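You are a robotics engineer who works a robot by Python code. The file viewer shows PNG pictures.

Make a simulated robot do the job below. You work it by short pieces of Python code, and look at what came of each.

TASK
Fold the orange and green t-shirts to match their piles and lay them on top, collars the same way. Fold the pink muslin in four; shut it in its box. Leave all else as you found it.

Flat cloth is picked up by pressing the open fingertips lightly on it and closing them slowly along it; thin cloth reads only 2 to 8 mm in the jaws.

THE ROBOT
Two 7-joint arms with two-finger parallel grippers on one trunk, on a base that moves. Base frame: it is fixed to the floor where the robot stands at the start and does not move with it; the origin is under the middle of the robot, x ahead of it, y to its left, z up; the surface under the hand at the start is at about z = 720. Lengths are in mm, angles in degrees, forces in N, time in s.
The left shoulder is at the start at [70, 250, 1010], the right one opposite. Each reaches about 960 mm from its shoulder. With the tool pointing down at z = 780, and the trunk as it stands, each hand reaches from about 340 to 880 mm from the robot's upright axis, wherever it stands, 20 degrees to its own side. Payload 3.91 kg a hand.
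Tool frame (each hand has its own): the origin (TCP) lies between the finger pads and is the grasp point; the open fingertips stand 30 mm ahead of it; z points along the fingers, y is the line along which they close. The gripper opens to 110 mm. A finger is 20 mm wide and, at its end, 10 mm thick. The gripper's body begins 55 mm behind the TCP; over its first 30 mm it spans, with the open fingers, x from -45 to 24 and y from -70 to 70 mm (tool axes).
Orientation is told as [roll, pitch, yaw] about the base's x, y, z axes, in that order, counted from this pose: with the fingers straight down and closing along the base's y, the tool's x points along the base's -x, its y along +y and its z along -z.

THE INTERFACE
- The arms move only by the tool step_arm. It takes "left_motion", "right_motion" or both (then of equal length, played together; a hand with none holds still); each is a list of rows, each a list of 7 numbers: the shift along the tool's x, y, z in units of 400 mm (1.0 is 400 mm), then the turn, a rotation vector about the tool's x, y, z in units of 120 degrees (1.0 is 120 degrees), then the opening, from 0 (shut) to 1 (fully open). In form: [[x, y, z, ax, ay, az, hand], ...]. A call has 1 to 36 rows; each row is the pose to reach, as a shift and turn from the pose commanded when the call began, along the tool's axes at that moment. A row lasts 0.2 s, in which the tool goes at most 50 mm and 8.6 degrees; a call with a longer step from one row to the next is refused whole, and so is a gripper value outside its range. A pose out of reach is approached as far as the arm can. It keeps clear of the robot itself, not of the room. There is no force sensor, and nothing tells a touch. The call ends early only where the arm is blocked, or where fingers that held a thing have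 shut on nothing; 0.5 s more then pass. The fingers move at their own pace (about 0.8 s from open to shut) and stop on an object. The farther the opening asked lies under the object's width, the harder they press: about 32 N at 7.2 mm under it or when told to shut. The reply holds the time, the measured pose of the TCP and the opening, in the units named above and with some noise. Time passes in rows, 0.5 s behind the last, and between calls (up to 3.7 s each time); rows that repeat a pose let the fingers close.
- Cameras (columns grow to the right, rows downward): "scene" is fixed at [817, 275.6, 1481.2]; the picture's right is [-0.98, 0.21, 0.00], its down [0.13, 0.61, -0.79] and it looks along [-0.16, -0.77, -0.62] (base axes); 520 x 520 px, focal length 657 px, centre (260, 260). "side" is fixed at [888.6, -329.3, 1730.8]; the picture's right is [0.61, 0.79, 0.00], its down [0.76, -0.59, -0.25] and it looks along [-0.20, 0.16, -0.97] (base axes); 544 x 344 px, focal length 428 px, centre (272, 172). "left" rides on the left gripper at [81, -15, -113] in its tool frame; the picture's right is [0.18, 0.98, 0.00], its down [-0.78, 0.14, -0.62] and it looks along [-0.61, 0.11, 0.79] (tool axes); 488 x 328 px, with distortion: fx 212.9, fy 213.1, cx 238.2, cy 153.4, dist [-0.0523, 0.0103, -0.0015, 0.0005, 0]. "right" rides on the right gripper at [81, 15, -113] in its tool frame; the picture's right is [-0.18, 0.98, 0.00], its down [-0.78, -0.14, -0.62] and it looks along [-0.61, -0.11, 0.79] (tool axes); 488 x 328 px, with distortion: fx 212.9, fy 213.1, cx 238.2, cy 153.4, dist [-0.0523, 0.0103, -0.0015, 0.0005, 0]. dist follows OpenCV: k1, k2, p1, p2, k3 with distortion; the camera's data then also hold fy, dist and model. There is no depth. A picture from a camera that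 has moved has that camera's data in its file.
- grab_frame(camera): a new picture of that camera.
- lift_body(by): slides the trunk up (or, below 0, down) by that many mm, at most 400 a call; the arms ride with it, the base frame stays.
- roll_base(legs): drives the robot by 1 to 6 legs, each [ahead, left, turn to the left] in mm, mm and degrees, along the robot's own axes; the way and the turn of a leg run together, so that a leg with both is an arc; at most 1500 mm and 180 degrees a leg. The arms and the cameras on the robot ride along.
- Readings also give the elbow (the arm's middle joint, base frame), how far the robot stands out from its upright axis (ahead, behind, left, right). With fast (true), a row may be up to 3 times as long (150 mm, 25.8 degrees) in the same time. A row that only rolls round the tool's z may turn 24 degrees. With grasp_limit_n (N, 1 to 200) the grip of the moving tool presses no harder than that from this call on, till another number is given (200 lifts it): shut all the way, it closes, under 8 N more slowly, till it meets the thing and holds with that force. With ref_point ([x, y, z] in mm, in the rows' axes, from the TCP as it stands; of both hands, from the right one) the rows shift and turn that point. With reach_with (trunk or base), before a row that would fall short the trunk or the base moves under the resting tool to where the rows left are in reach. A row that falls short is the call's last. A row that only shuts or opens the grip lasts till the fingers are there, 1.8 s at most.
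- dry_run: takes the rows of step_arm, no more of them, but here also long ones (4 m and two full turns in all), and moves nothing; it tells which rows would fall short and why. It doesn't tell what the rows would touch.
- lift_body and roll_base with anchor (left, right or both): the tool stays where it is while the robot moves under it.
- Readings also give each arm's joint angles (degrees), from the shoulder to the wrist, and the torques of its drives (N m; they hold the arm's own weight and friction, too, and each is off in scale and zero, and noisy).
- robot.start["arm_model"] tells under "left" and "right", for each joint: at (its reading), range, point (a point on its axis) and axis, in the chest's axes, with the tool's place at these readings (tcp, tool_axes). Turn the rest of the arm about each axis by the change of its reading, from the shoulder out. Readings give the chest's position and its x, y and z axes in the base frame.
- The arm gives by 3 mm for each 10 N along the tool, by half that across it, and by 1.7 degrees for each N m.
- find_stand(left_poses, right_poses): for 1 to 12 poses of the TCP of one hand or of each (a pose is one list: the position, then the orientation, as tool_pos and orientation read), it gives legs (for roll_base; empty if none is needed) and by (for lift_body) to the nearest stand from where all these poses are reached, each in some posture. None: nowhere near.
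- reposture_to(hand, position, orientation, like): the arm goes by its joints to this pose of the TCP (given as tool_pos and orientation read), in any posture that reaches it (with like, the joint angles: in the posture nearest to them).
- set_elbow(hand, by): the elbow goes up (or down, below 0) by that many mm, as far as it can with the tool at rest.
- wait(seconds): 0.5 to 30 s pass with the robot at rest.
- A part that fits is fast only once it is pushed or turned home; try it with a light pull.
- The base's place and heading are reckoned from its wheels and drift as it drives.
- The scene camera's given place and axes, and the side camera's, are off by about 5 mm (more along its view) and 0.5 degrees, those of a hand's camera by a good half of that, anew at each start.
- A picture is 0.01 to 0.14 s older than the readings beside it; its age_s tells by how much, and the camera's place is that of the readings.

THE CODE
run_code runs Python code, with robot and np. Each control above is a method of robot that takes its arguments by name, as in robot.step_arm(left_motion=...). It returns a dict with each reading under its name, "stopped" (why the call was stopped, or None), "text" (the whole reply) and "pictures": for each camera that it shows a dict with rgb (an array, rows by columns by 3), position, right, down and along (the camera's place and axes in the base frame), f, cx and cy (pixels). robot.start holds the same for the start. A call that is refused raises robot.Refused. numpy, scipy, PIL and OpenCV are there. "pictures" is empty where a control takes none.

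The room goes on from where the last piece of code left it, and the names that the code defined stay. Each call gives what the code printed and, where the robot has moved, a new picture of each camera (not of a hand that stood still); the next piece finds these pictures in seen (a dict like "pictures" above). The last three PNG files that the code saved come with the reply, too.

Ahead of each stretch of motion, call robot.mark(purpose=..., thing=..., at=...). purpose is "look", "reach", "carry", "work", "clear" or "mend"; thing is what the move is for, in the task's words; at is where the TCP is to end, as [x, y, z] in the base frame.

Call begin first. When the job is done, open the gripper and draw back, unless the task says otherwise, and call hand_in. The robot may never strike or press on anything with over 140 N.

Request:
begin()

```text
The code runs in /workdir/runs/start0.
clock: 0.0
left_tool_pos: [576.0, -38.7, 1065.1]
left_orientation: [0.2, 0.1, 0.0]
left_width: 109.9
left_joint angles: [119.8, 9.4, -95.2, 76.8, -61.5, 96.6, -112.3]
left_joint torques: [22.03, 2.29, 8.2, -2.68, 0.14, 0.09, 0.11]
left_elbow: [416.1, 295.1, 1206.0]
right_tool_pos: [540.9, -466.3, 1078.5]
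right_orientation: [-0.4, 0.2, 0.3]
right_width: 109.9
right_joint angles: [143.3, 60.8, -124.0, 89.4, -66.8, 104.7, -156.4]
right_joint torques: [13.44, -17.44, 11.04, -2.31, 0.11, 0.06, -0.06]
right_elbow: [204.1, -591.0, 1170.9]
trunk travel left (down, up): [-445.0, 495.0]
robot x, y, heading: [-2.7, -0.4, 0.2]
stands out: [630.0, 290.0, 370.0, 670.0]
chest position: [3.7, -1.8, 1009.7]
chest axes: [[1.0, 0.0, -0.0038], [0.0, 1.0, 0.0017], [0.0038, -0.0017, 1.0]]
at 0 s; pictures: scene, right, left, side
```

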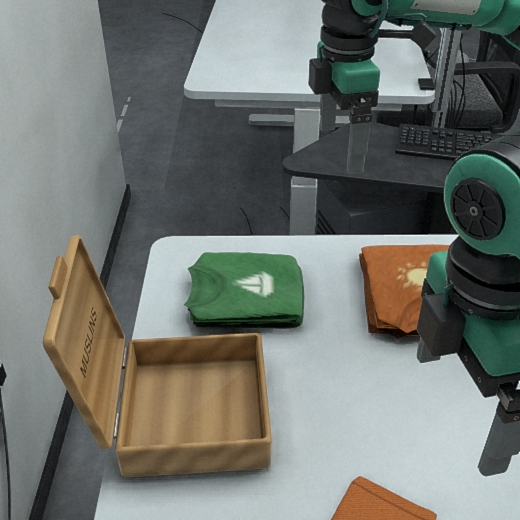

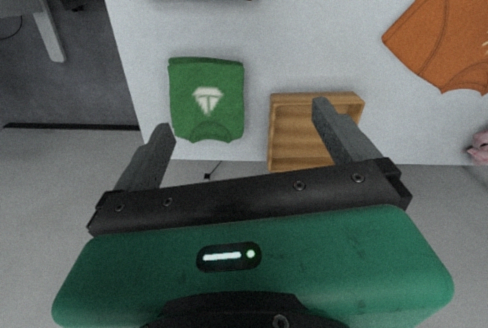

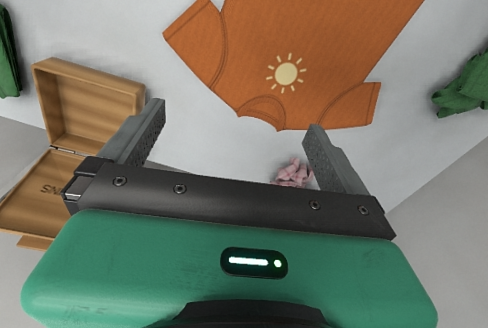

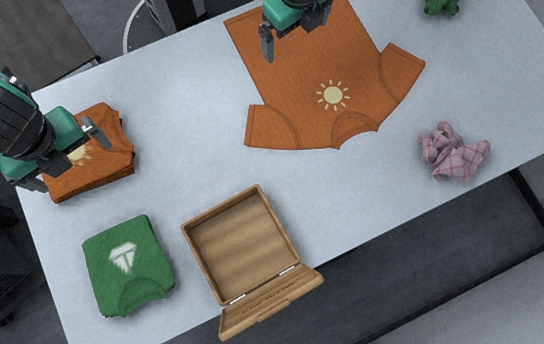

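```python
import numpy as np, cv2, os, json
from PIL import Image
print(robot.start.keys())
for k,v in robot.start['pictures'].items():
    print(k, {a:(b if a!='rgb' else b.shape) for a,b in v.items()})
print(robot.start['arm_model'])
print(os.getcwd(), os.listdir('.'))
def save(pic,name,s=2,crop=None):
    im=pic['rgb'] if isinstance(pic,dict) else pic
    if crop is not None:
        x0,y0,x1,y1=crop; im=im[y0:y1,x0:x1]
    im=cv2.resize(np.asarray(im),None,fx=s,fy=s,interpolation=cv2.INTER_CUBIC)
    Image.fromarray(im).save(name)
P0=robot.start['pictures']
save(P0['side'],'side.png',3)
save(P0['scene'],'scene.png',2)
save(P0['left'],'left.png',3)
```

```text
dict_keys(['stopped', 'text', 'clock', 'left_tool_pos', 'left_orientation', 'left_width', 'left_joint angles', 'left_joint torques', 'left_elbow', 'right_tool_pos', 'right_orientation', 'right_width', 'right_joint angles', 'right_joint torques', 'right_elbow', 'trunk travel left (down, up)', 'robot x, y, heading', 'stands out', 'chest position', 'chest axes', 'pictures', 'arm_model'])
scene {'position': array([ 817. ,  275.6, 1481.2]), 'right': array([-0.9787,  0.2052,  0.    ]), 'down': array([ 0.1271,  0.6062, -0.7851]), 'along': array([-0.1611, -0.7684, -0.6194]), 'f': 657.3, 'cx': 260.0, 'cy': 260.0, 'age_s': 0.035, 'rgb': (520, 520, 3)}
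right {'position': array([ 460.2, -452. , 1190.8]), 'right': array([ 0.1716,  0.9851, -0.0068]), 'down': array([ 0.7785, -0.1314,  0.6138]), 'along': array([ 0.6037, -0.1106, -0.7895]), 'f': 212.9, 'cx': 238.2, 'cy': 153.4, 'fy': 213.1, 'dist': array([-0.0523,  0.0103, -0.0015,  0.0005,  0.    ]), 'model': 'radial', 'age_s': 0.021, 'rgb': (328, 488, 3)}
left {'position': array([ 494.3,  -53.8, 1178.5]), 'right': array([-0.1793,  0.9838,  0.0039]), 'down': array([0.7762, 0.139 , 0.615 ]), 'along': array([ 0.6045,  0.1132, -0.7886]), 'f': 212.9, 'cx': 238.2, 'cy': 153.4, 'fy': 213.1, 'dist': array([-0.0523,  0.0103, -0.0015,  0.0005,  0.    ]), 'model': 'radial', 'age_s': 0.023, 'rgb': (328, 488, 3)}
side {'position': array([ 888.6, -329.3, 1730.8]), 'right': array([0.6144, 0.789 , 0.    ]), 'down': array([ 0.7631, -0.5943, -0.2539]), 'along': array([-0.2004,  0.156 , -0.9672]), 'f': 427.9, 'cx': 272.0, 'cy': 172.0, 'age_s': 0.042, 'rgb': (344, 544, 3)}
{'left': {'at': [119.77, 9.36, -95.18, 76.77, -61.52, 96.57, -112.26], 'range': [[-66.0, 170.0], [-23.0, 147.0], [-147.0, 147.0], [2.0, 144.0], [-164.0, 164.0], [-115.0, 115.0], [-172.0, 172.0]], 'point': [[66.2, 176.1, 0.3], [66.2, 251.7, 0.2], [168.8, 271.3, 59.3], [411.8, 297.4, 197.4], [472.1, 196.3, 220.8], [566.7, -35.0, 250.3], [567.0, -35.0, 195.3]], 'axis': [[0.0, -1.0, 0.0017], [-0.4998, 0.0015, 0.8661], [-0.8546, -0.1634, -0.4929], [0.485, 0.0876, -0.8701], [-0.376, 0.9192, -0.1171], [0.9253, 0.3792, 0.0059], [-0.0065, 0.0002, 1.0]], 'slides': [False, False, False, False, False, False, False], 'tcp': [567.9, -35.0, 60.3], 'tool_axes': [[-1.0, -0.0004, -0.0065], [-0.0004, 1.0, -0.0002], [0.0065, -0.0002, -1.0]]}, 'right': {'at': [143.35, 60.85, -124.04, 89.4, -66.85, 104.68, -156.41], 'range': [[-66.0, 170.0], [-23.0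, 147.0], [-147.0, 147.0], [2.0, 144.0], [-164.0, 164.0], [-115.0, 115.0], [-172.0, 172.0]], 'point': [[66.2, -172.7, 0.9], [66.2, -248.3, 1.0], [100.9, -353.0, 48.2], [199.5, -589.3, 163.3], [309.7, -560.0, 201.1], [531.9, -460.7, 264.8], [532.1, -461.2, 209.8]], 'axis': [[0.0, -1.0, 0.0017], [0.8045, -0.001, -0.594], [0.2893, -0.8727, 0.3934], [-0.3763, 0.2742, 0.885], [0.8831, 0.395, 0.2532], [-0.4055, 0.914, -0.0114], [0.0043, -0.0105, -0.9999]], 'slides': [False, False, False, False, False, False, False], 'tcp': [532.7, -462.7, 74.8], 'tool_axes': [[-1.0, -0.006, -0.0043], [-0.0059, 0.9999, -0.0105], [0.0043, -0.0105, -0.9999]]}}
/workdir/runs/start0 ['now.json', '.link', '.new', '.mark', '.shown', 'printed.txt', 'pics']
at 0 s; pictures: side.png, scene.png, left.png
```

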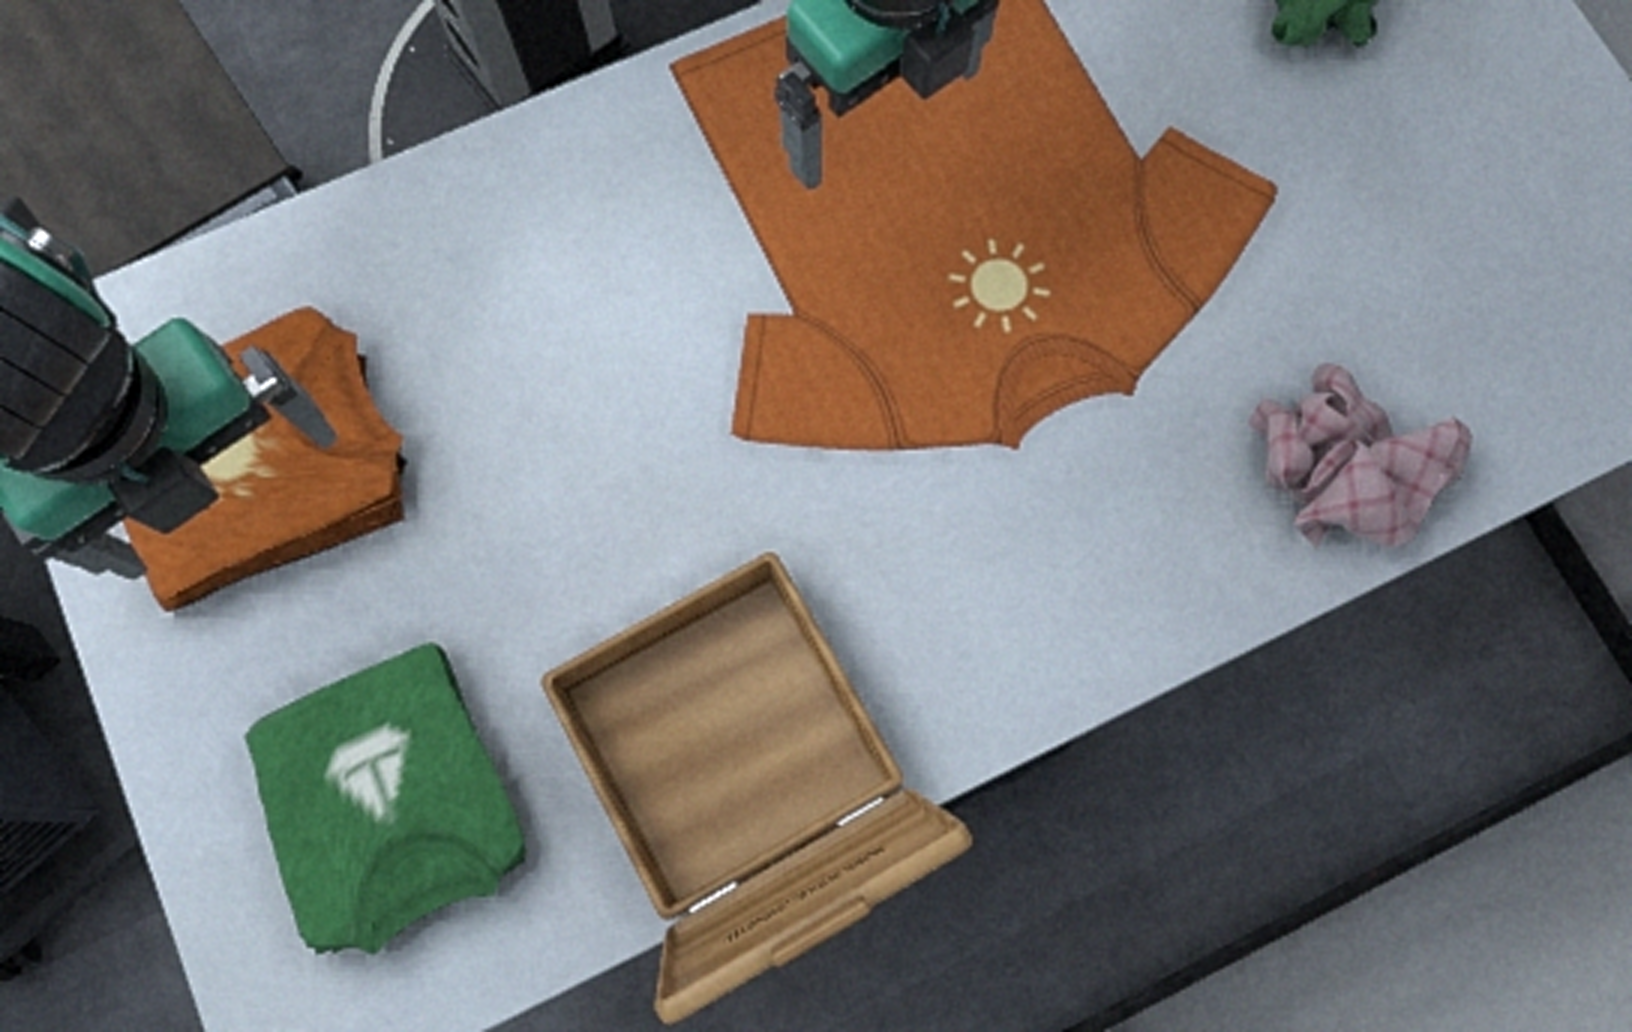

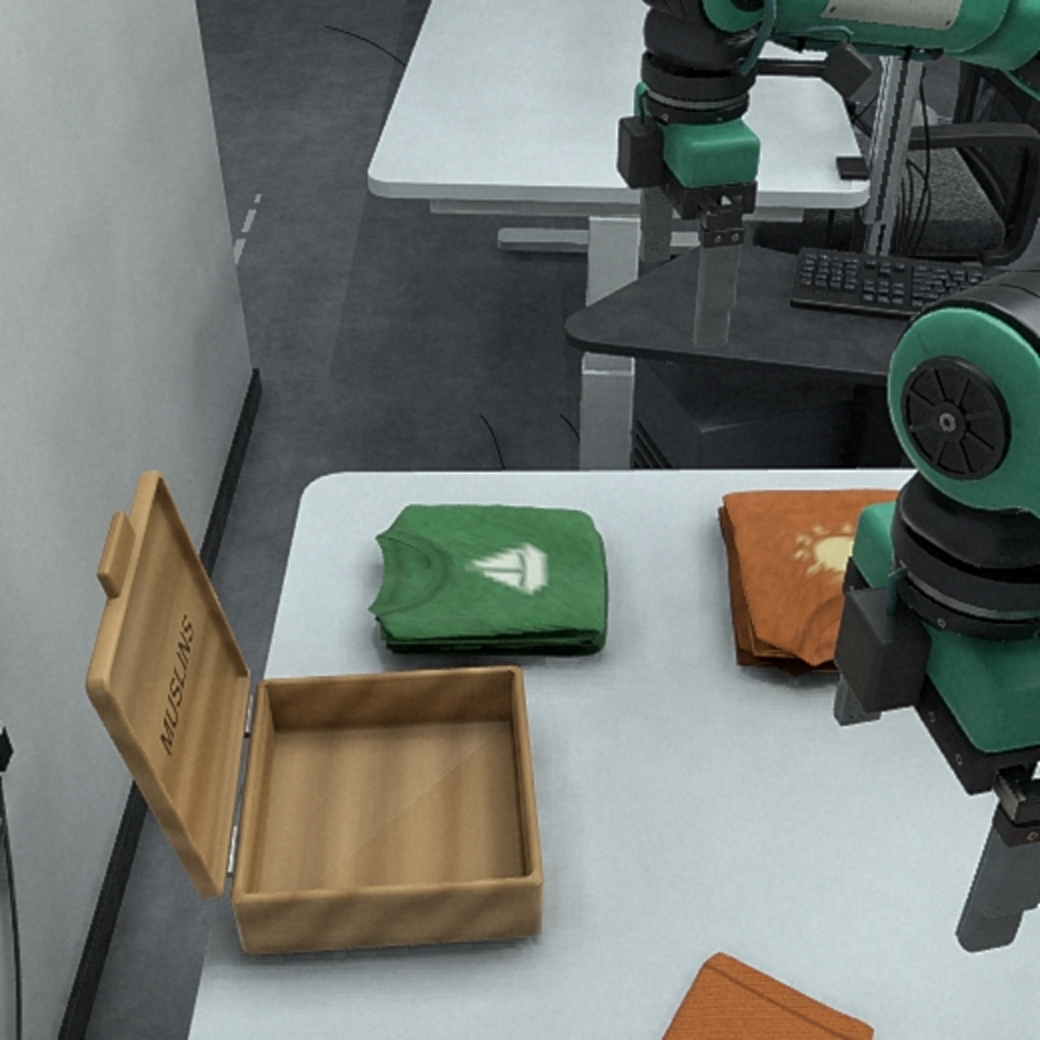

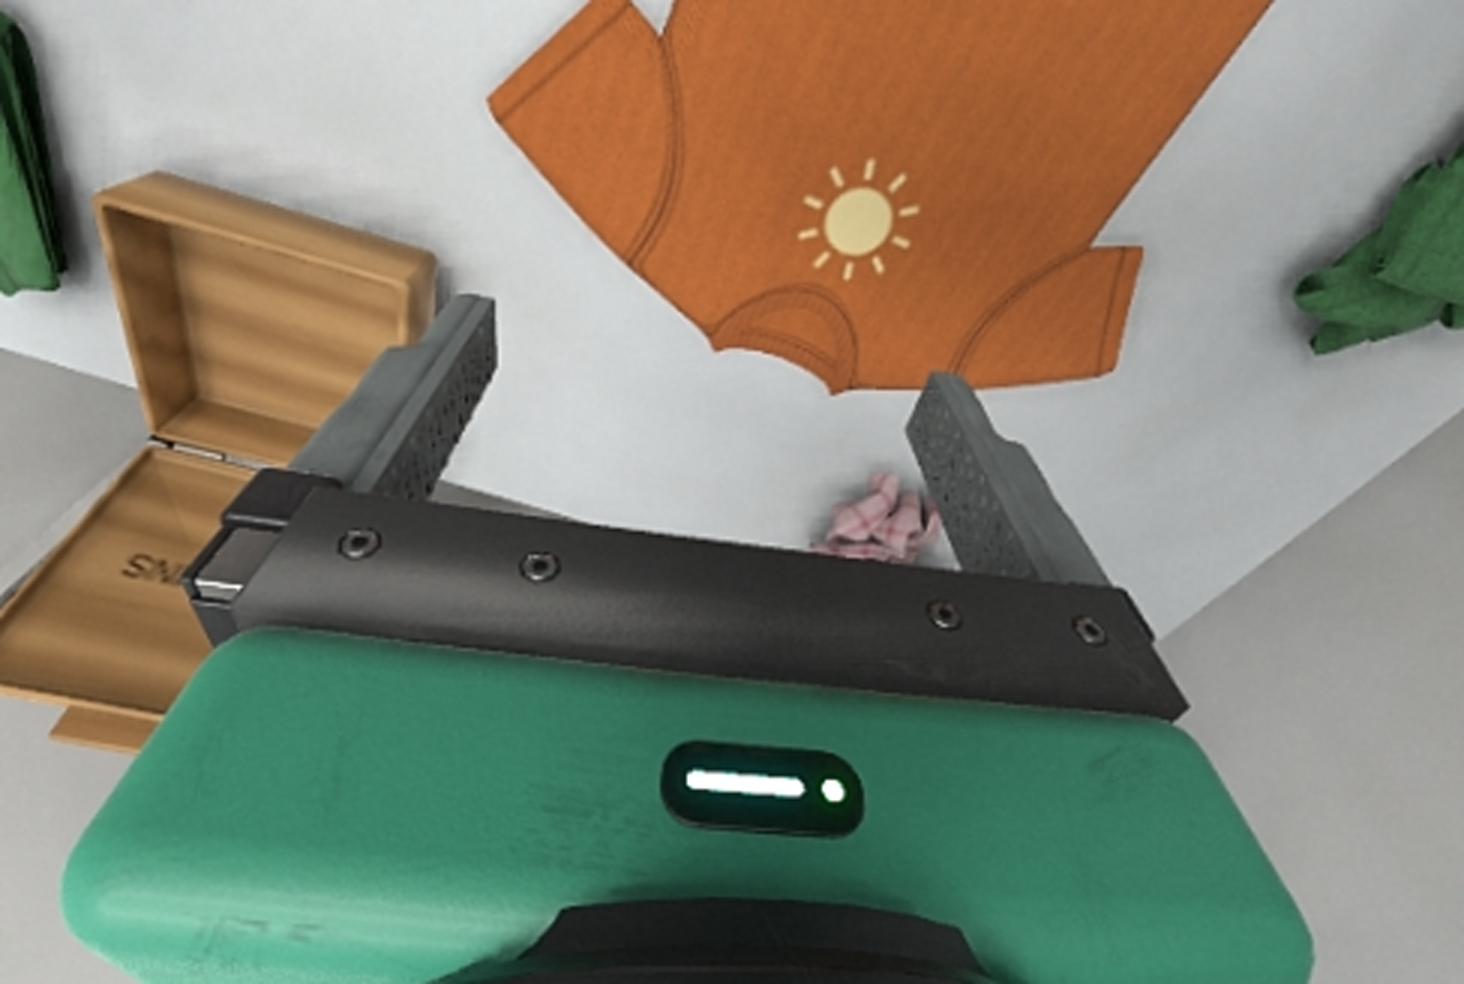

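```python
def proj(pic,P):
    P=np.asarray(P,float)
    d=P-pic['position']
    x=d@pic['right']; y=d@pic['down']; z=d@pic['along']
    z=np.where(z<1e-3,np.nan,z)
    xn=x/z; yn=y/z
    if 'dist' in pic and pic['dist'] is not None:
        k1,k2,p1,p2,k3=pic['dist']
        r2=xn*xn+yn*yn
        rad=1+k1*r2+k2*r2*r2+k3*r2**3
        xd=xn*rad+2*p1*xn*yn+p2*(r2+2*xn*xn)
        yd=yn*rad+p1*(r2+2*yn*yn)+2*p2*xn*yn
        xn,yn=xd,yd
    return np.stack([pic['cx']+pic['f']*xn, pic['cy']+pic.get('fy',pic['f'])*yn],-1)
def ray(pic,u,v):
    fy=pic.get('fy',pic['f'])
    if 'dist' in pic and pic['dist'] is not None:
        K=np.array([[pic['f'],0,pic['cx']],[0,fy,pic['cy']],[0,0,1]])
        p=cv2.undistortPointsIter(np.array([[[u,v]]],float),K,np.array(pic['dist'],float),None,None,(cv2.TERM_CRITERIA_COUNT|cv2.TERM_CRITERIA_EPS,50,1e-9))[0,0]
    else:
        p=[(u-pic['cx'])/pic['f'],(v-pic['cy'])/fy]
    d=pic['along']+p[0]*pic['right']+p[1]*pic['down']
    return d/np.linalg.norm(d)
def onz(pic,u,v,z=720):
    d=ray(pic,u,v); t=(z-pic['position'][2])/d[2]
    return pic['position']+t*d
def tri(obs):
    A=np.zeros((3,3)); b=np.zeros(3)
    rs=[]
    for pic,u,v in obs:
        d=ray(pic,u,v); M=np.eye(3)-np.outer(d,d); A+=M; b+=M@pic['position']; rs.append((M,pic['position']))
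    p=np.linalg.solve(A,b)
    return p,[float(np.linalg.norm(M@(p-o))) for M,o in rs]
def ortho(pic,xr=(250,1100),yr=(-800,800),z=720,s=1.0,grid=50,name=None,marks=None):
    # image up = +x, image left = +y
    H=int((xr[1]-xr[0])*s); W=int((yr[1]-yr[0])*s)
    X=xr[1]-(np.arange(H))/s; Y=yr[1]-(np.arange(W))/s
    XX,YY=np.meshgrid(X,Y,indexing='ij')
    uv=proj(pic,np.stack([XX,YY,np.full_like(XX,z)],-1))
    uv=np.nan_to_num(uv,nan=-100).clip(-1000,3000).astype(np.float32)
    im=cv2.remap(np.asarray(pic['rgb']),uv[...,0],uv[...,1],cv2.INTER_CUBIC,borderValue=(0,0,0))
    raw=im.copy()
    if grid:
        ov=im.copy()
        for x in range(int(np.ceil(xr[0]/grid)*grid),int(xr[1])+1,grid):
            r=int(round((xr[1]-x)*s)); cv2.line(ov,(0,r),(W,r),(0,0,255),1)
        for y in range(int(np.ceil(yr[0]/grid)*grid),int(yr[1])+1,grid):
            c=int(round((yr[1]-y)*s)); cv2.line(ov,(c,0),(c,H),(0,0,255),1)
        im=cv2.addWeighted(ov,0.25,im,0.75,0)
        st=grid if grid*s>=45 else grid*2
        for x in range(int(np.ceil(xr[0]/st)*st),int(xr[1])+1,st):
            r=int(round((xr[1]-x)*s)); cv2.putText(im,str(x),(2,r-2),0,0.45,(255,255,0),1,cv2.LINE_AA)
        for y in range(int(np.ceil(yr[0]/st)*st),int(yr[1])+1,st):
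            c=int(round((yr[1]-y)*s)); cv2.putText(im,str(y),(c+2,12),0,0.45,(255,255,0),1,cv2.LINE_AA)
    if marks is not None:
        for m in marks:
            cv2.drawMarker(im,(int(round((yr[1]-m[1])*s)),int(round((xr[1]-m[0])*s))),(255,0,255),cv2.MARKER_CROSS,12,1)
    if name: Image.fromarray(im).save(name)
    return im if name is None else raw
ortho(P0['side'],name='o_side.png')
ortho(P0['left'],name='o_left.png')
ortho(P0['right'],name='o_right.png')
```

```text
at 0 s; pictures: o_side.png, o_left.png, o_right.png
```

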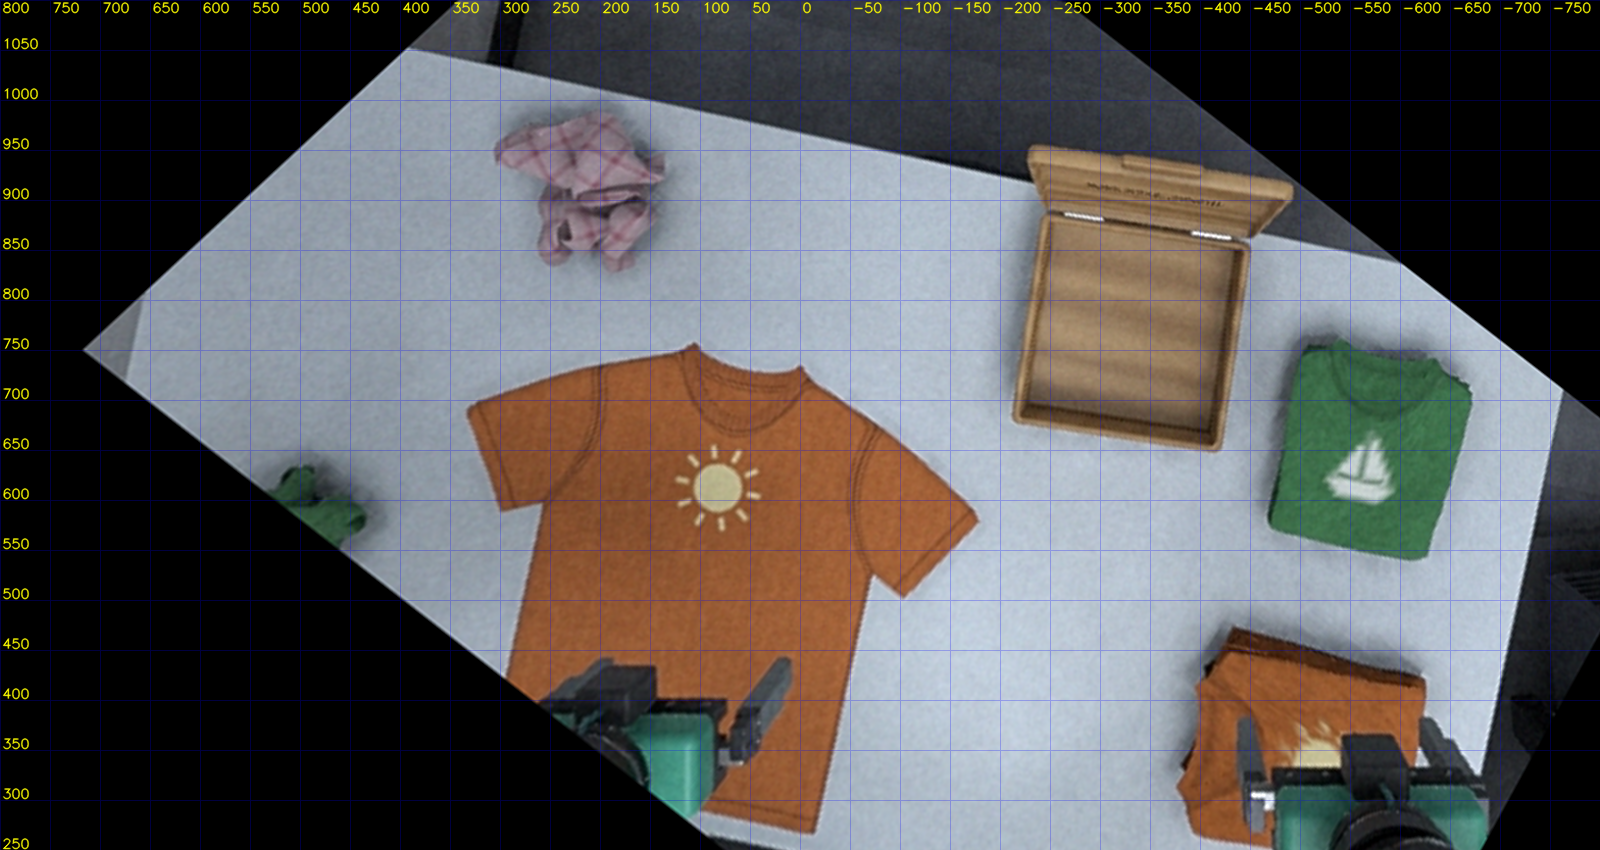

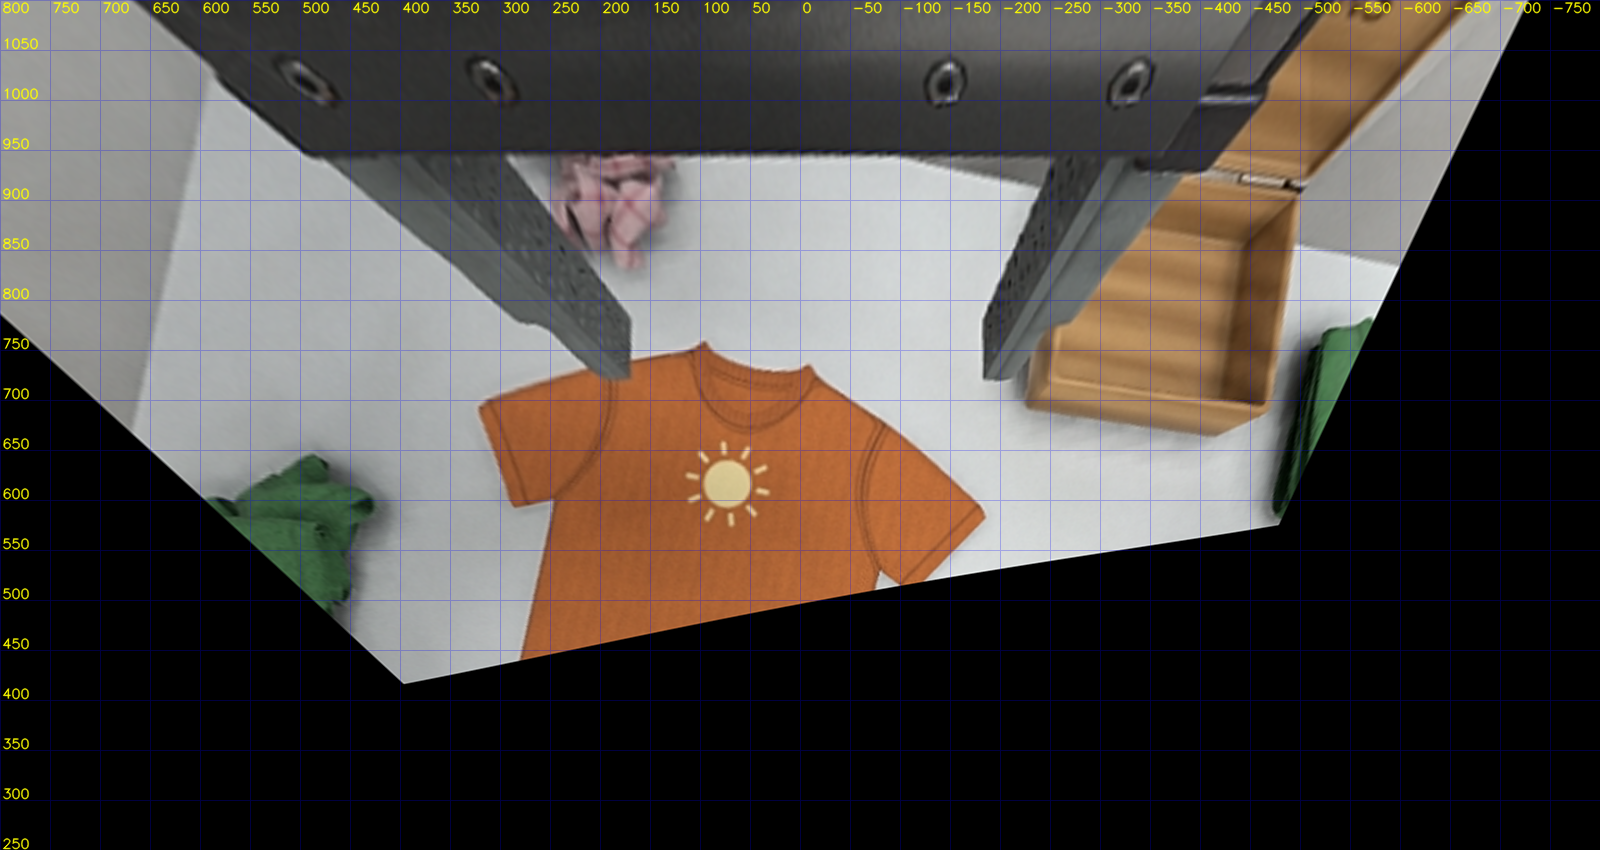

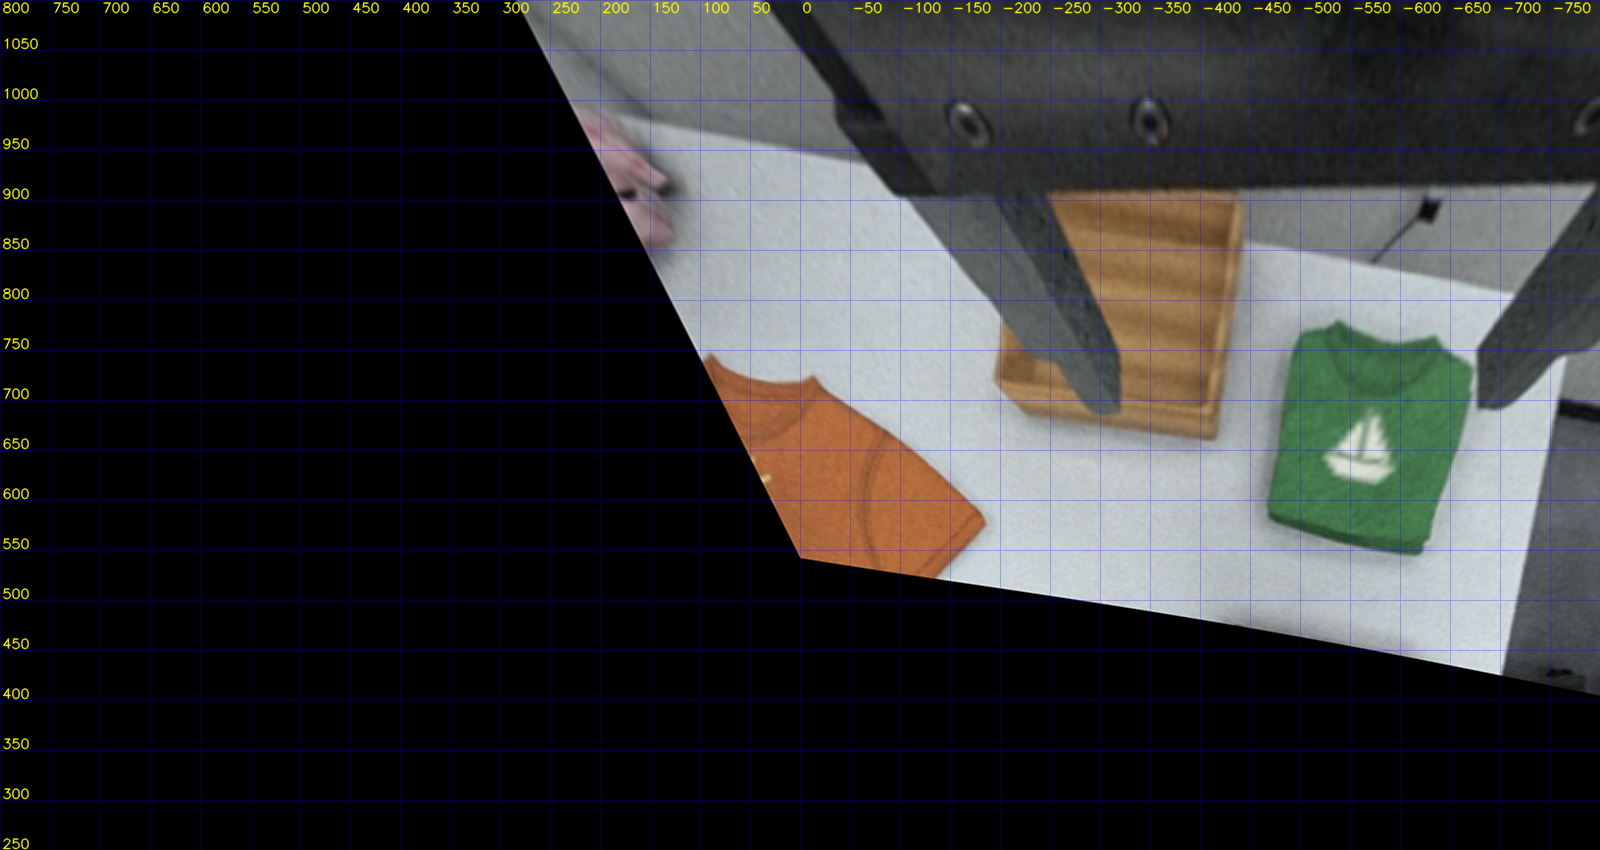

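```python
import time
def grab(cam,n=4):
    acc=None
    for i in range(n):
        r=robot.grab_frame(camera=cam)
        p=r['pictures'][cam]
        acc=p['rgb'].astype(np.float32) if acc is None else acc+p['rgb']
    p=dict(p); p['rgb']=(acc/n).clip(0,255).astype(np.uint8)
    return p
t=time.time()
r=robot.grab_frame(camera='side'); print(r['text'], time.time()-t)
A0={c:grab(c,6) for c in ['side','scene','left','right']}
print(time.time()-t)
save(A0['scene'],'a.png',5,(170,230,470,350))
save(A0['side'],'b.png',5,(20,85,220,330))
save(A0['right'],'c.png',7,(130,0,290,160))
```

```text
taken 0.5032575130462646
9.057271718978882
at 0 s; pictures: a.png, b.png, c.png
```

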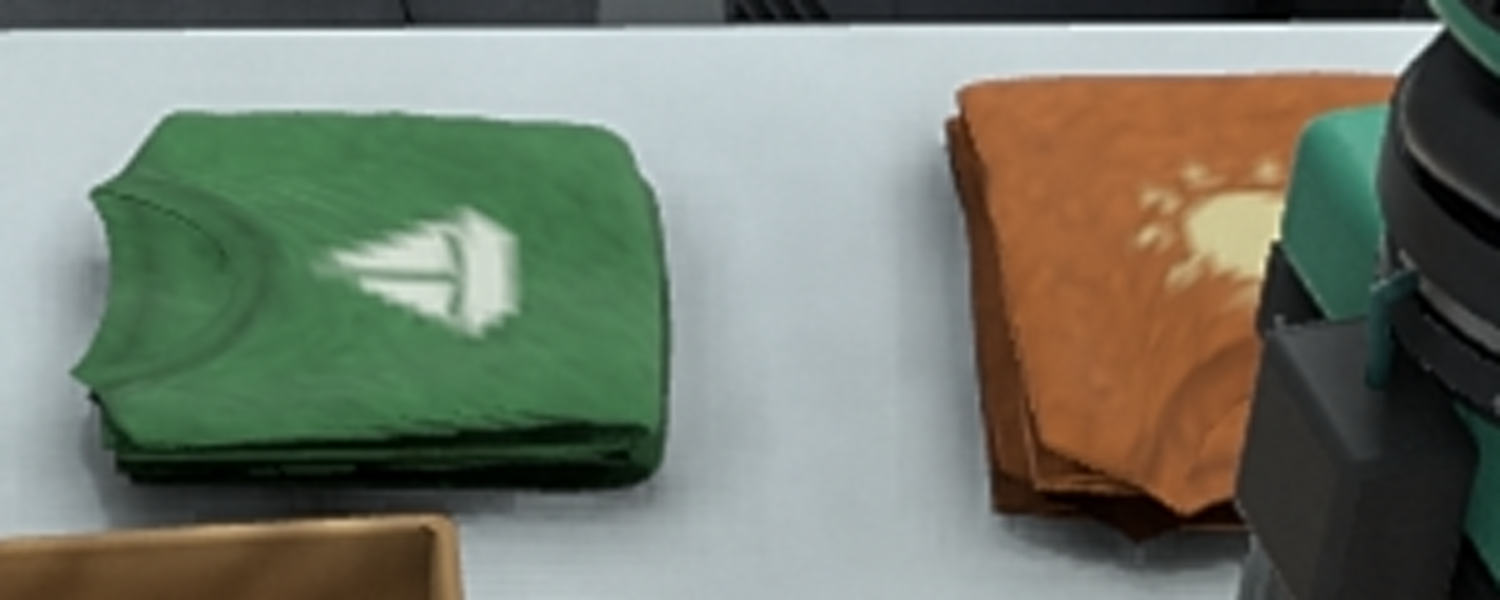

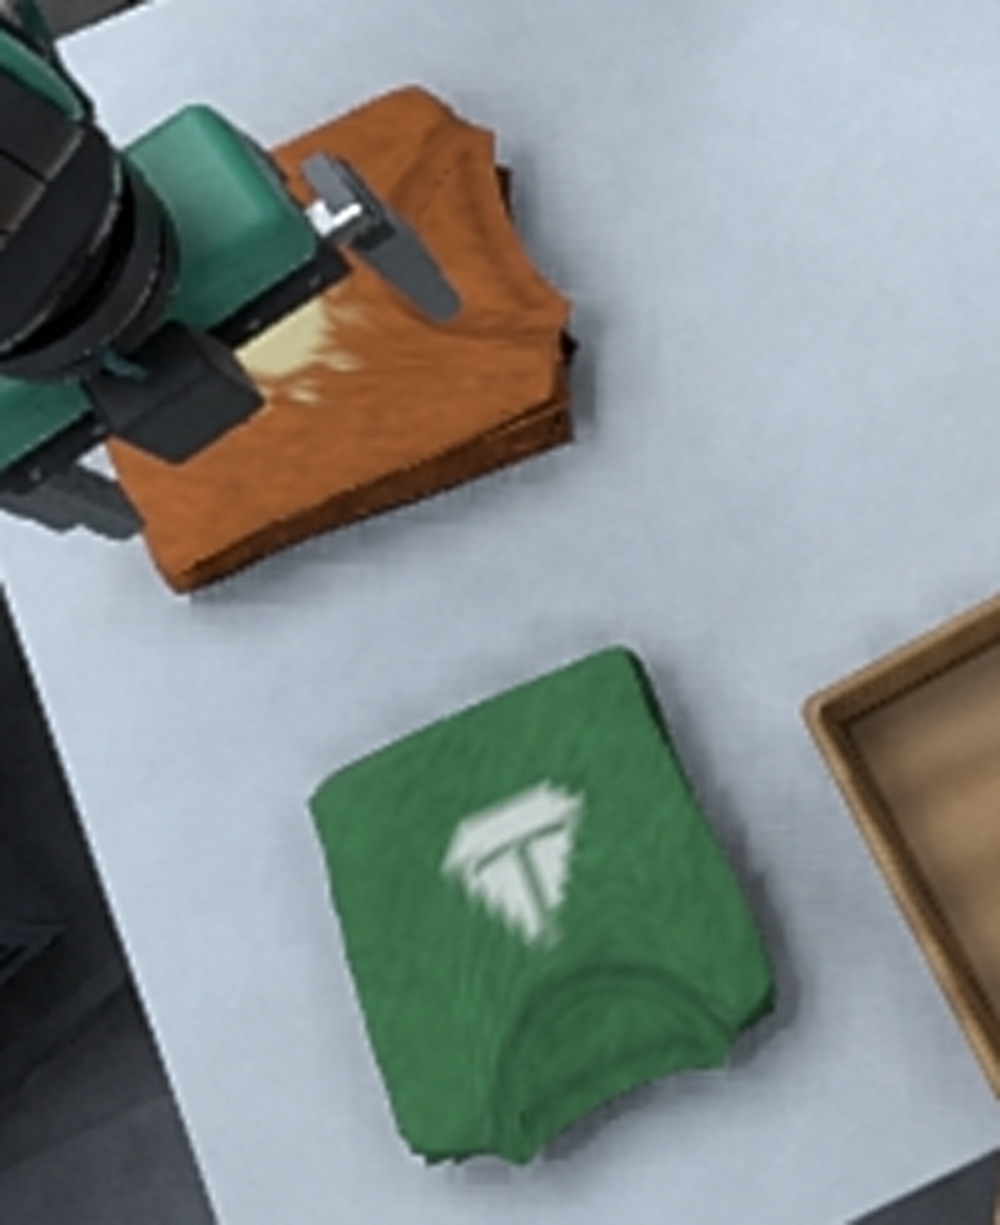

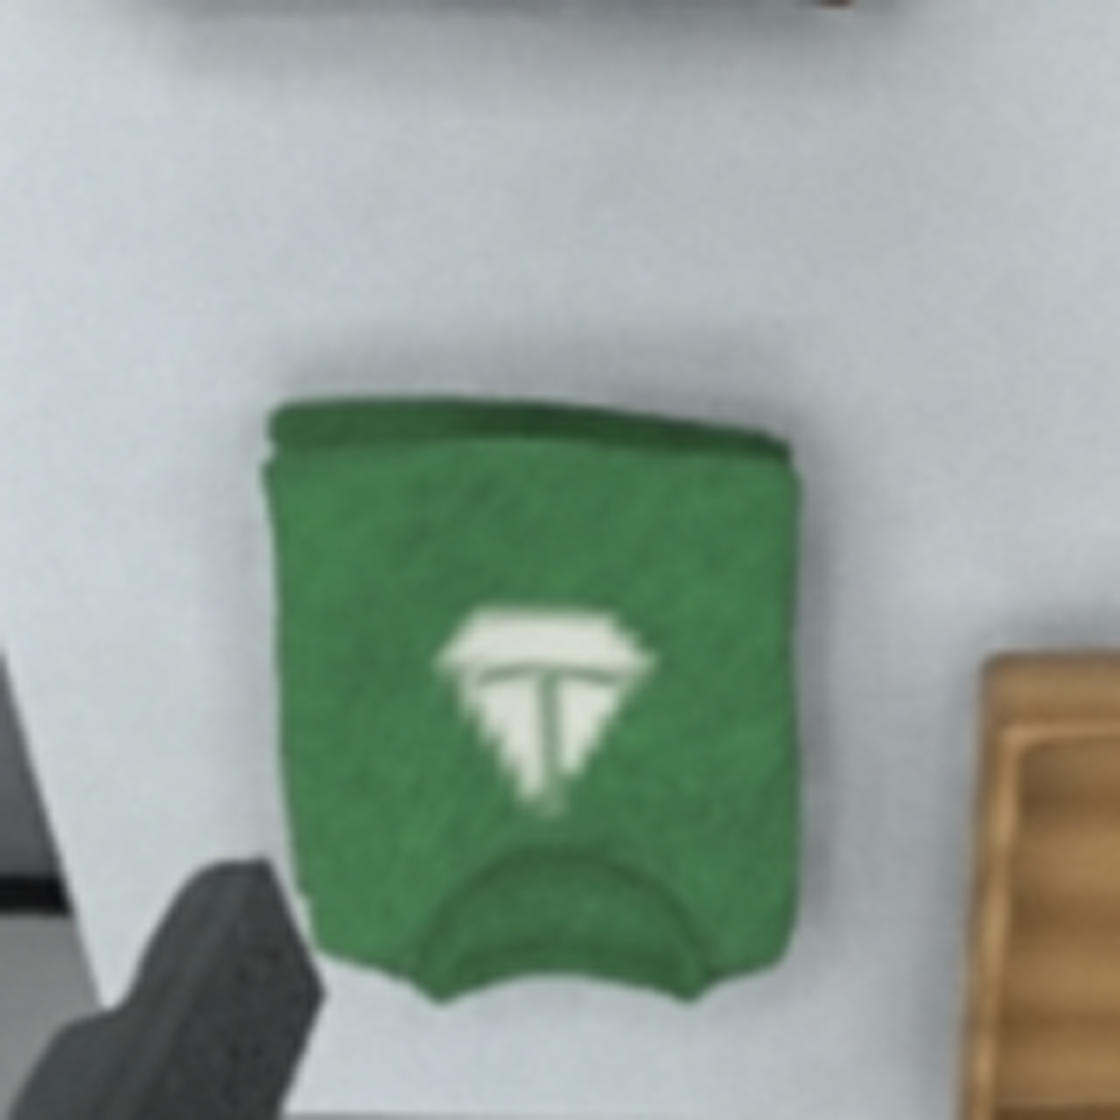

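```python
S,C,L,R=A0['side'],A0['scene'],A0['left'],A0['right']
def show(n,o):
    p,e=tri(o); print(n,p.round(0),np.round(e,1)); return p
show('g collar R',[(S,124.6,317.6),(C,188,268.6),(R,192.9,143.3)])
show('g collar L',[(S,165,298.2),(C,184.4,304.8),(R,229,142.9)])
show('g shoulder R',[(S,20+405/5,85+1150/5),(C,170+170/5,230+115/5),(R,130+322/7,948/7)])
show('g shoulder L',[(S,20+772/5,85+990/5),(C,170+135/5,230+445/5),(R,130+785/7,965/7)])
show('g fold R',[(S,20+312/5,85+795/5),(C,170+625/5,230+135/5),(R,130+268/7,465/7)])
show('g fold L',[(S,20+625/5,85+650/5),(C,170+652/5,230+425/5),(R,130+797/7,470/7)])
show('o collar far',[(S,20+570/5,85+300/5),(C,170+1180/5,230+515/5)])
show('o shoulder far',[(S,20+552/5,85+397/5),(C,170+1045/5,230+450/5)])
show('o fold far',[(S,20+172/5,85+580/5),(C,170+958/5,230+92/5)])
show('sleeve R top',[(S,733/3,433/3),(C,718/2,953/2),(L,489/3,100/3)])
show('sleeve R low',[(S,749/3,315/3),(C,873/2,1030/2)])
show('collar R',[(S,1017/3,449/3),(L,715/3,351/3)])
show('collar L',[(S,1134/3,395/3),(L,836/3,395/3)])
show('sleeve L top',[(S,1277/3,190/3),(L,1114/3,372/3)])
show('sleeve L low',[(S,1170/3,128/3),(L,1143/3,246/3)])
show('box FR top',[(S,543/3,682/3),(C,522/2,667/2),(L,97/3,197/3)])
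show('box FL top',[(S,772/3,552/3),(C,542/2,880/2)])
show('box BL top',[(S,903/3,780/3),(C,232/2,903/2)])
show('box BR top',[(S,668/3,918/3),(C,260/2,680/2)])
show('lid R top',[(S,665/3,1020/3),(C,153/2,472/2)])
show('lid L top',[(S,970/3,840/3),(C,90/2,688/2)])
print(onz(S,385/3,160/3),onz(S,760/3,3/3),onz(S,93/3,278/3))
print(onz(S,1630/3,462/3),onz(S,485/3,1030/3))
print(onz(S,47/3,560/3),onz(S,203/3,1030/3))
```

```text
g collar R [ 750. -625.  752.] [3.1 7.6 5.4]
g collar L [ 768. -534.  748.] [1.5 7.5 6.2]
g shoulder R [ 717. -658.  757.] [4.9 7.6 5.8]
g shoulder L [ 754. -498.  750.] [1.1 4.4 3.8]
g fold R [ 559. -614.  757.] [2.8 7.7 5.1]
g fold L [ 588. -467.  755.] [1.8 7.2 6. ]
o collar far [ 441. -391.  764.] [5.7 5.7]
o shoulder far [ 475. -424.  767.] [3.9 3.9]
o fold far [ 441. -609.  766.] [3.9 3.9]
sleeve R top [ 585. -181.  732.] [2.1 5.  3.7]
sleeve R low [ 515. -108.  741.] [1.8 1.8]
collar R [736.  -5. 724.] [3.3 3.3]
collar L [760. 104. 721.] [3.2 3.2]
sleeve L top [695. 329. 720.] [2.7 2.7]
sleeve L low [593. 294. 719.] [4.6 4.6]
box FR top [ 668. -415.  779.] [1.2 4.1 3.2]
box FL top [ 697. -221.  790.] [1.7 1.7]
box BL top [ 889. -248.  784.] [2.2 2.2]
box BR top [ 862. -438.  787.] [2. 2.]
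lid R top [ 908. -450.  976.] [0.6 0.6]
lid L top [ 938. -255.  977.] [1.5 1.5]
[ 191.68257052 -266.28426687  720.        ] [267.27300924  89.94676377 720.        ] [ 132.88959327 -525.05298899  720.        ]
[1054.60806683  390.671106    720.        ] [ 838.22095163 -599.1994408   720.        ]
[ 326.90773461 -678.3718559   720.        ] [ 710.58294154 -763.10958071  720.        ]
at 0 s; pictures: none, as the robot has not moved
```

```python
im=S['rgb'].astype(np.float32)/255
g=(im**0.55*255).astype(np.uint8)
save(g,'a.png',5,(0,0,280,130))
im=C['rgb'].astype(np.float32)/255
g=(im**0.6*255).astype(np.uint8)
save(g,'b.png',3,(100,0,520,260))
for z in (0,400,720): print(z,onz(S,98,58,z).round(),onz(S,55,0,z).round(),onz(S,35,88,z).round(), onz(S,124,45,z).round(),onz(S,143,2,z).round())
```

```text
0 [-369. -342.   -0.] [-749. -340.   -0.] [-414. -639.    0.] [-352. -214.    0.] [-488.  -21.   -0.]
400 [ -78. -339.  400.] [-371. -337.  400.] [-113. -568.  400.] [ -65. -241.  400.] [-169.  -92.  400.]
720 [ 154. -337.  720.] [ -68. -335.  720.] [ 128. -510.  720.] [ 164. -262.  720.] [  85. -149.  720.]
at 0 s; pictures: a.png, b.png
```

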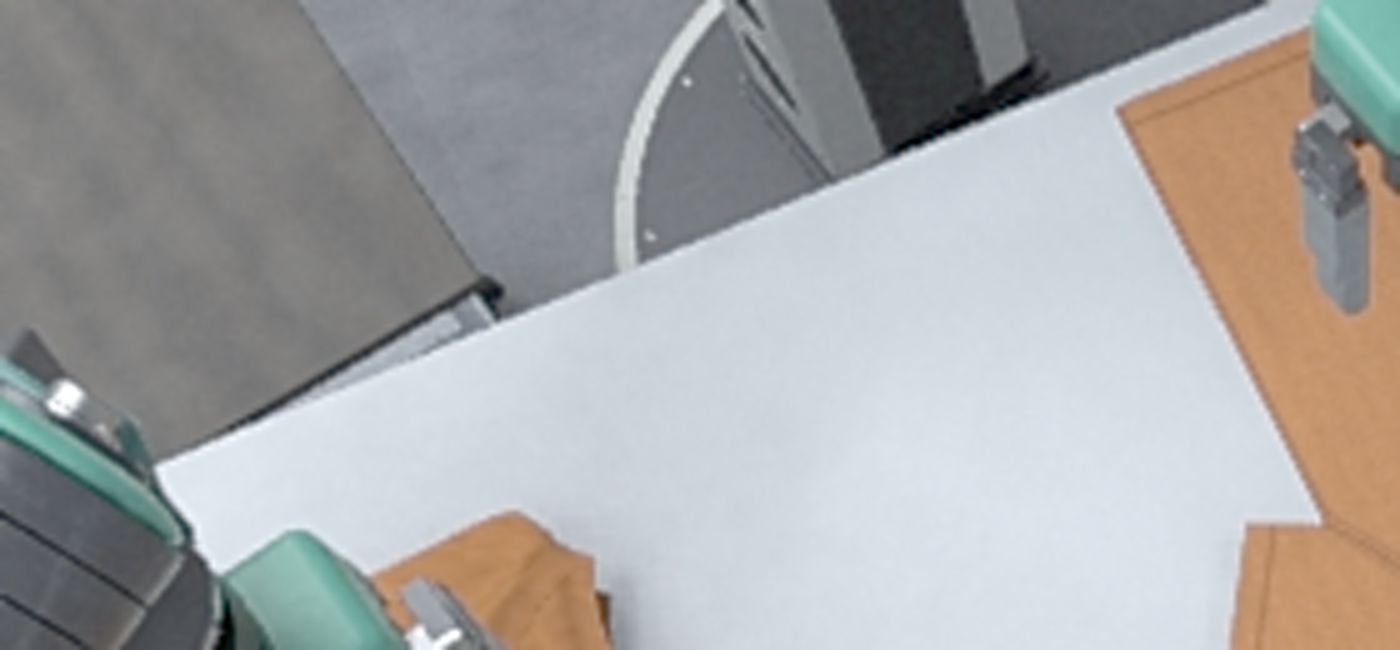

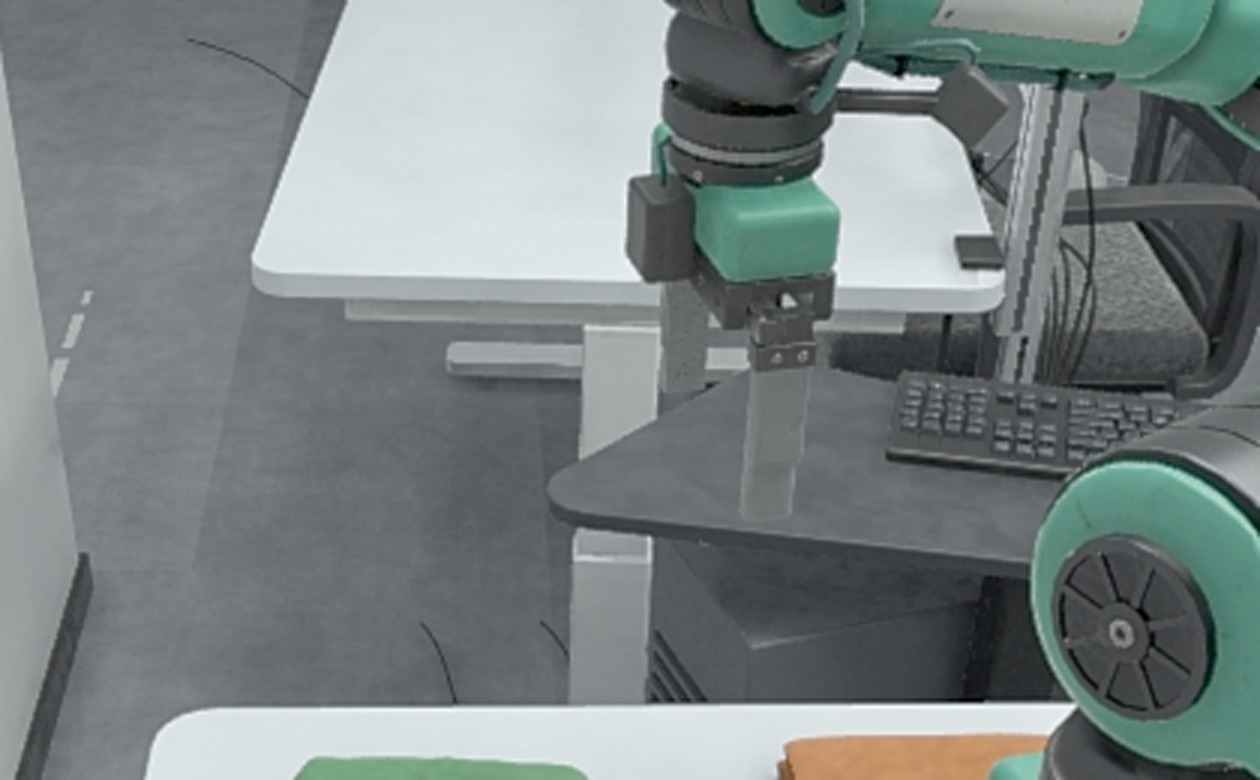

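```python
from scipy.spatial.transform import Rotation as Rot, Slerp
R0=np.diag([-1.,1,-1])
def ori2R(o): return Rot.from_euler('xyz',o,degrees=True).as_matrix()@R0
def R2ori(Rm): return Rot.from_matrix(Rm@R0.T).as_euler('xyz',degrees=True)
st=robot.start
def tipbox(pos,ori,w):
    Rm=ori2R(ori); out=[]
    for sg in (-1,1):
        out.append(np.array([np.array(pos)+Rm@np.array([x,sg*y,30]) for x,y in ((-10,w/2),(10,w/2),(10,w/2+10),(-10,w/2+10))]))
    return out
def overlay(pic,polys,s,crop,name,col=(255,0,0)):
    x0,y0,x1,y1=crop
    im=cv2.resize(np.ascontiguousarray(pic['rgb'][y0:y1,x0:x1]),None,fx=s,fy=s,interpolation=cv2.INTER_CUBIC)
    for P in polys:
        uv=(proj(pic,P)-[x0,y0]+0.5)*s-0.5
        if np.isnan(uv).any(): continue
        cv2.polylines(im,[np.round(uv).astype(np.int32)],True,col,1,cv2.LINE_AA)
    Image.fromarray(im).save(name); return im
polys=tipbox(st['left_tool_pos'],st['left_orientation'],110)+tipbox(st['right_tool_pos'],st['right_orientation'],110)
overlay(S,polys,4,(0,0,360,210),'a.png')
overlay(C,polys,3,(320,130,520,490),'b.png')
i1=overlay(L,polys[:2],5,(110,70,380,180),'c.png'); i2=overlay(R,polys[2:],5,(110,70,380,180),'c.png')
Image.fromarray(np.vstack([i1,i2])).save('c.png')
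```

```text
at 0 s; pictures: a.png, b.png, c.png
```

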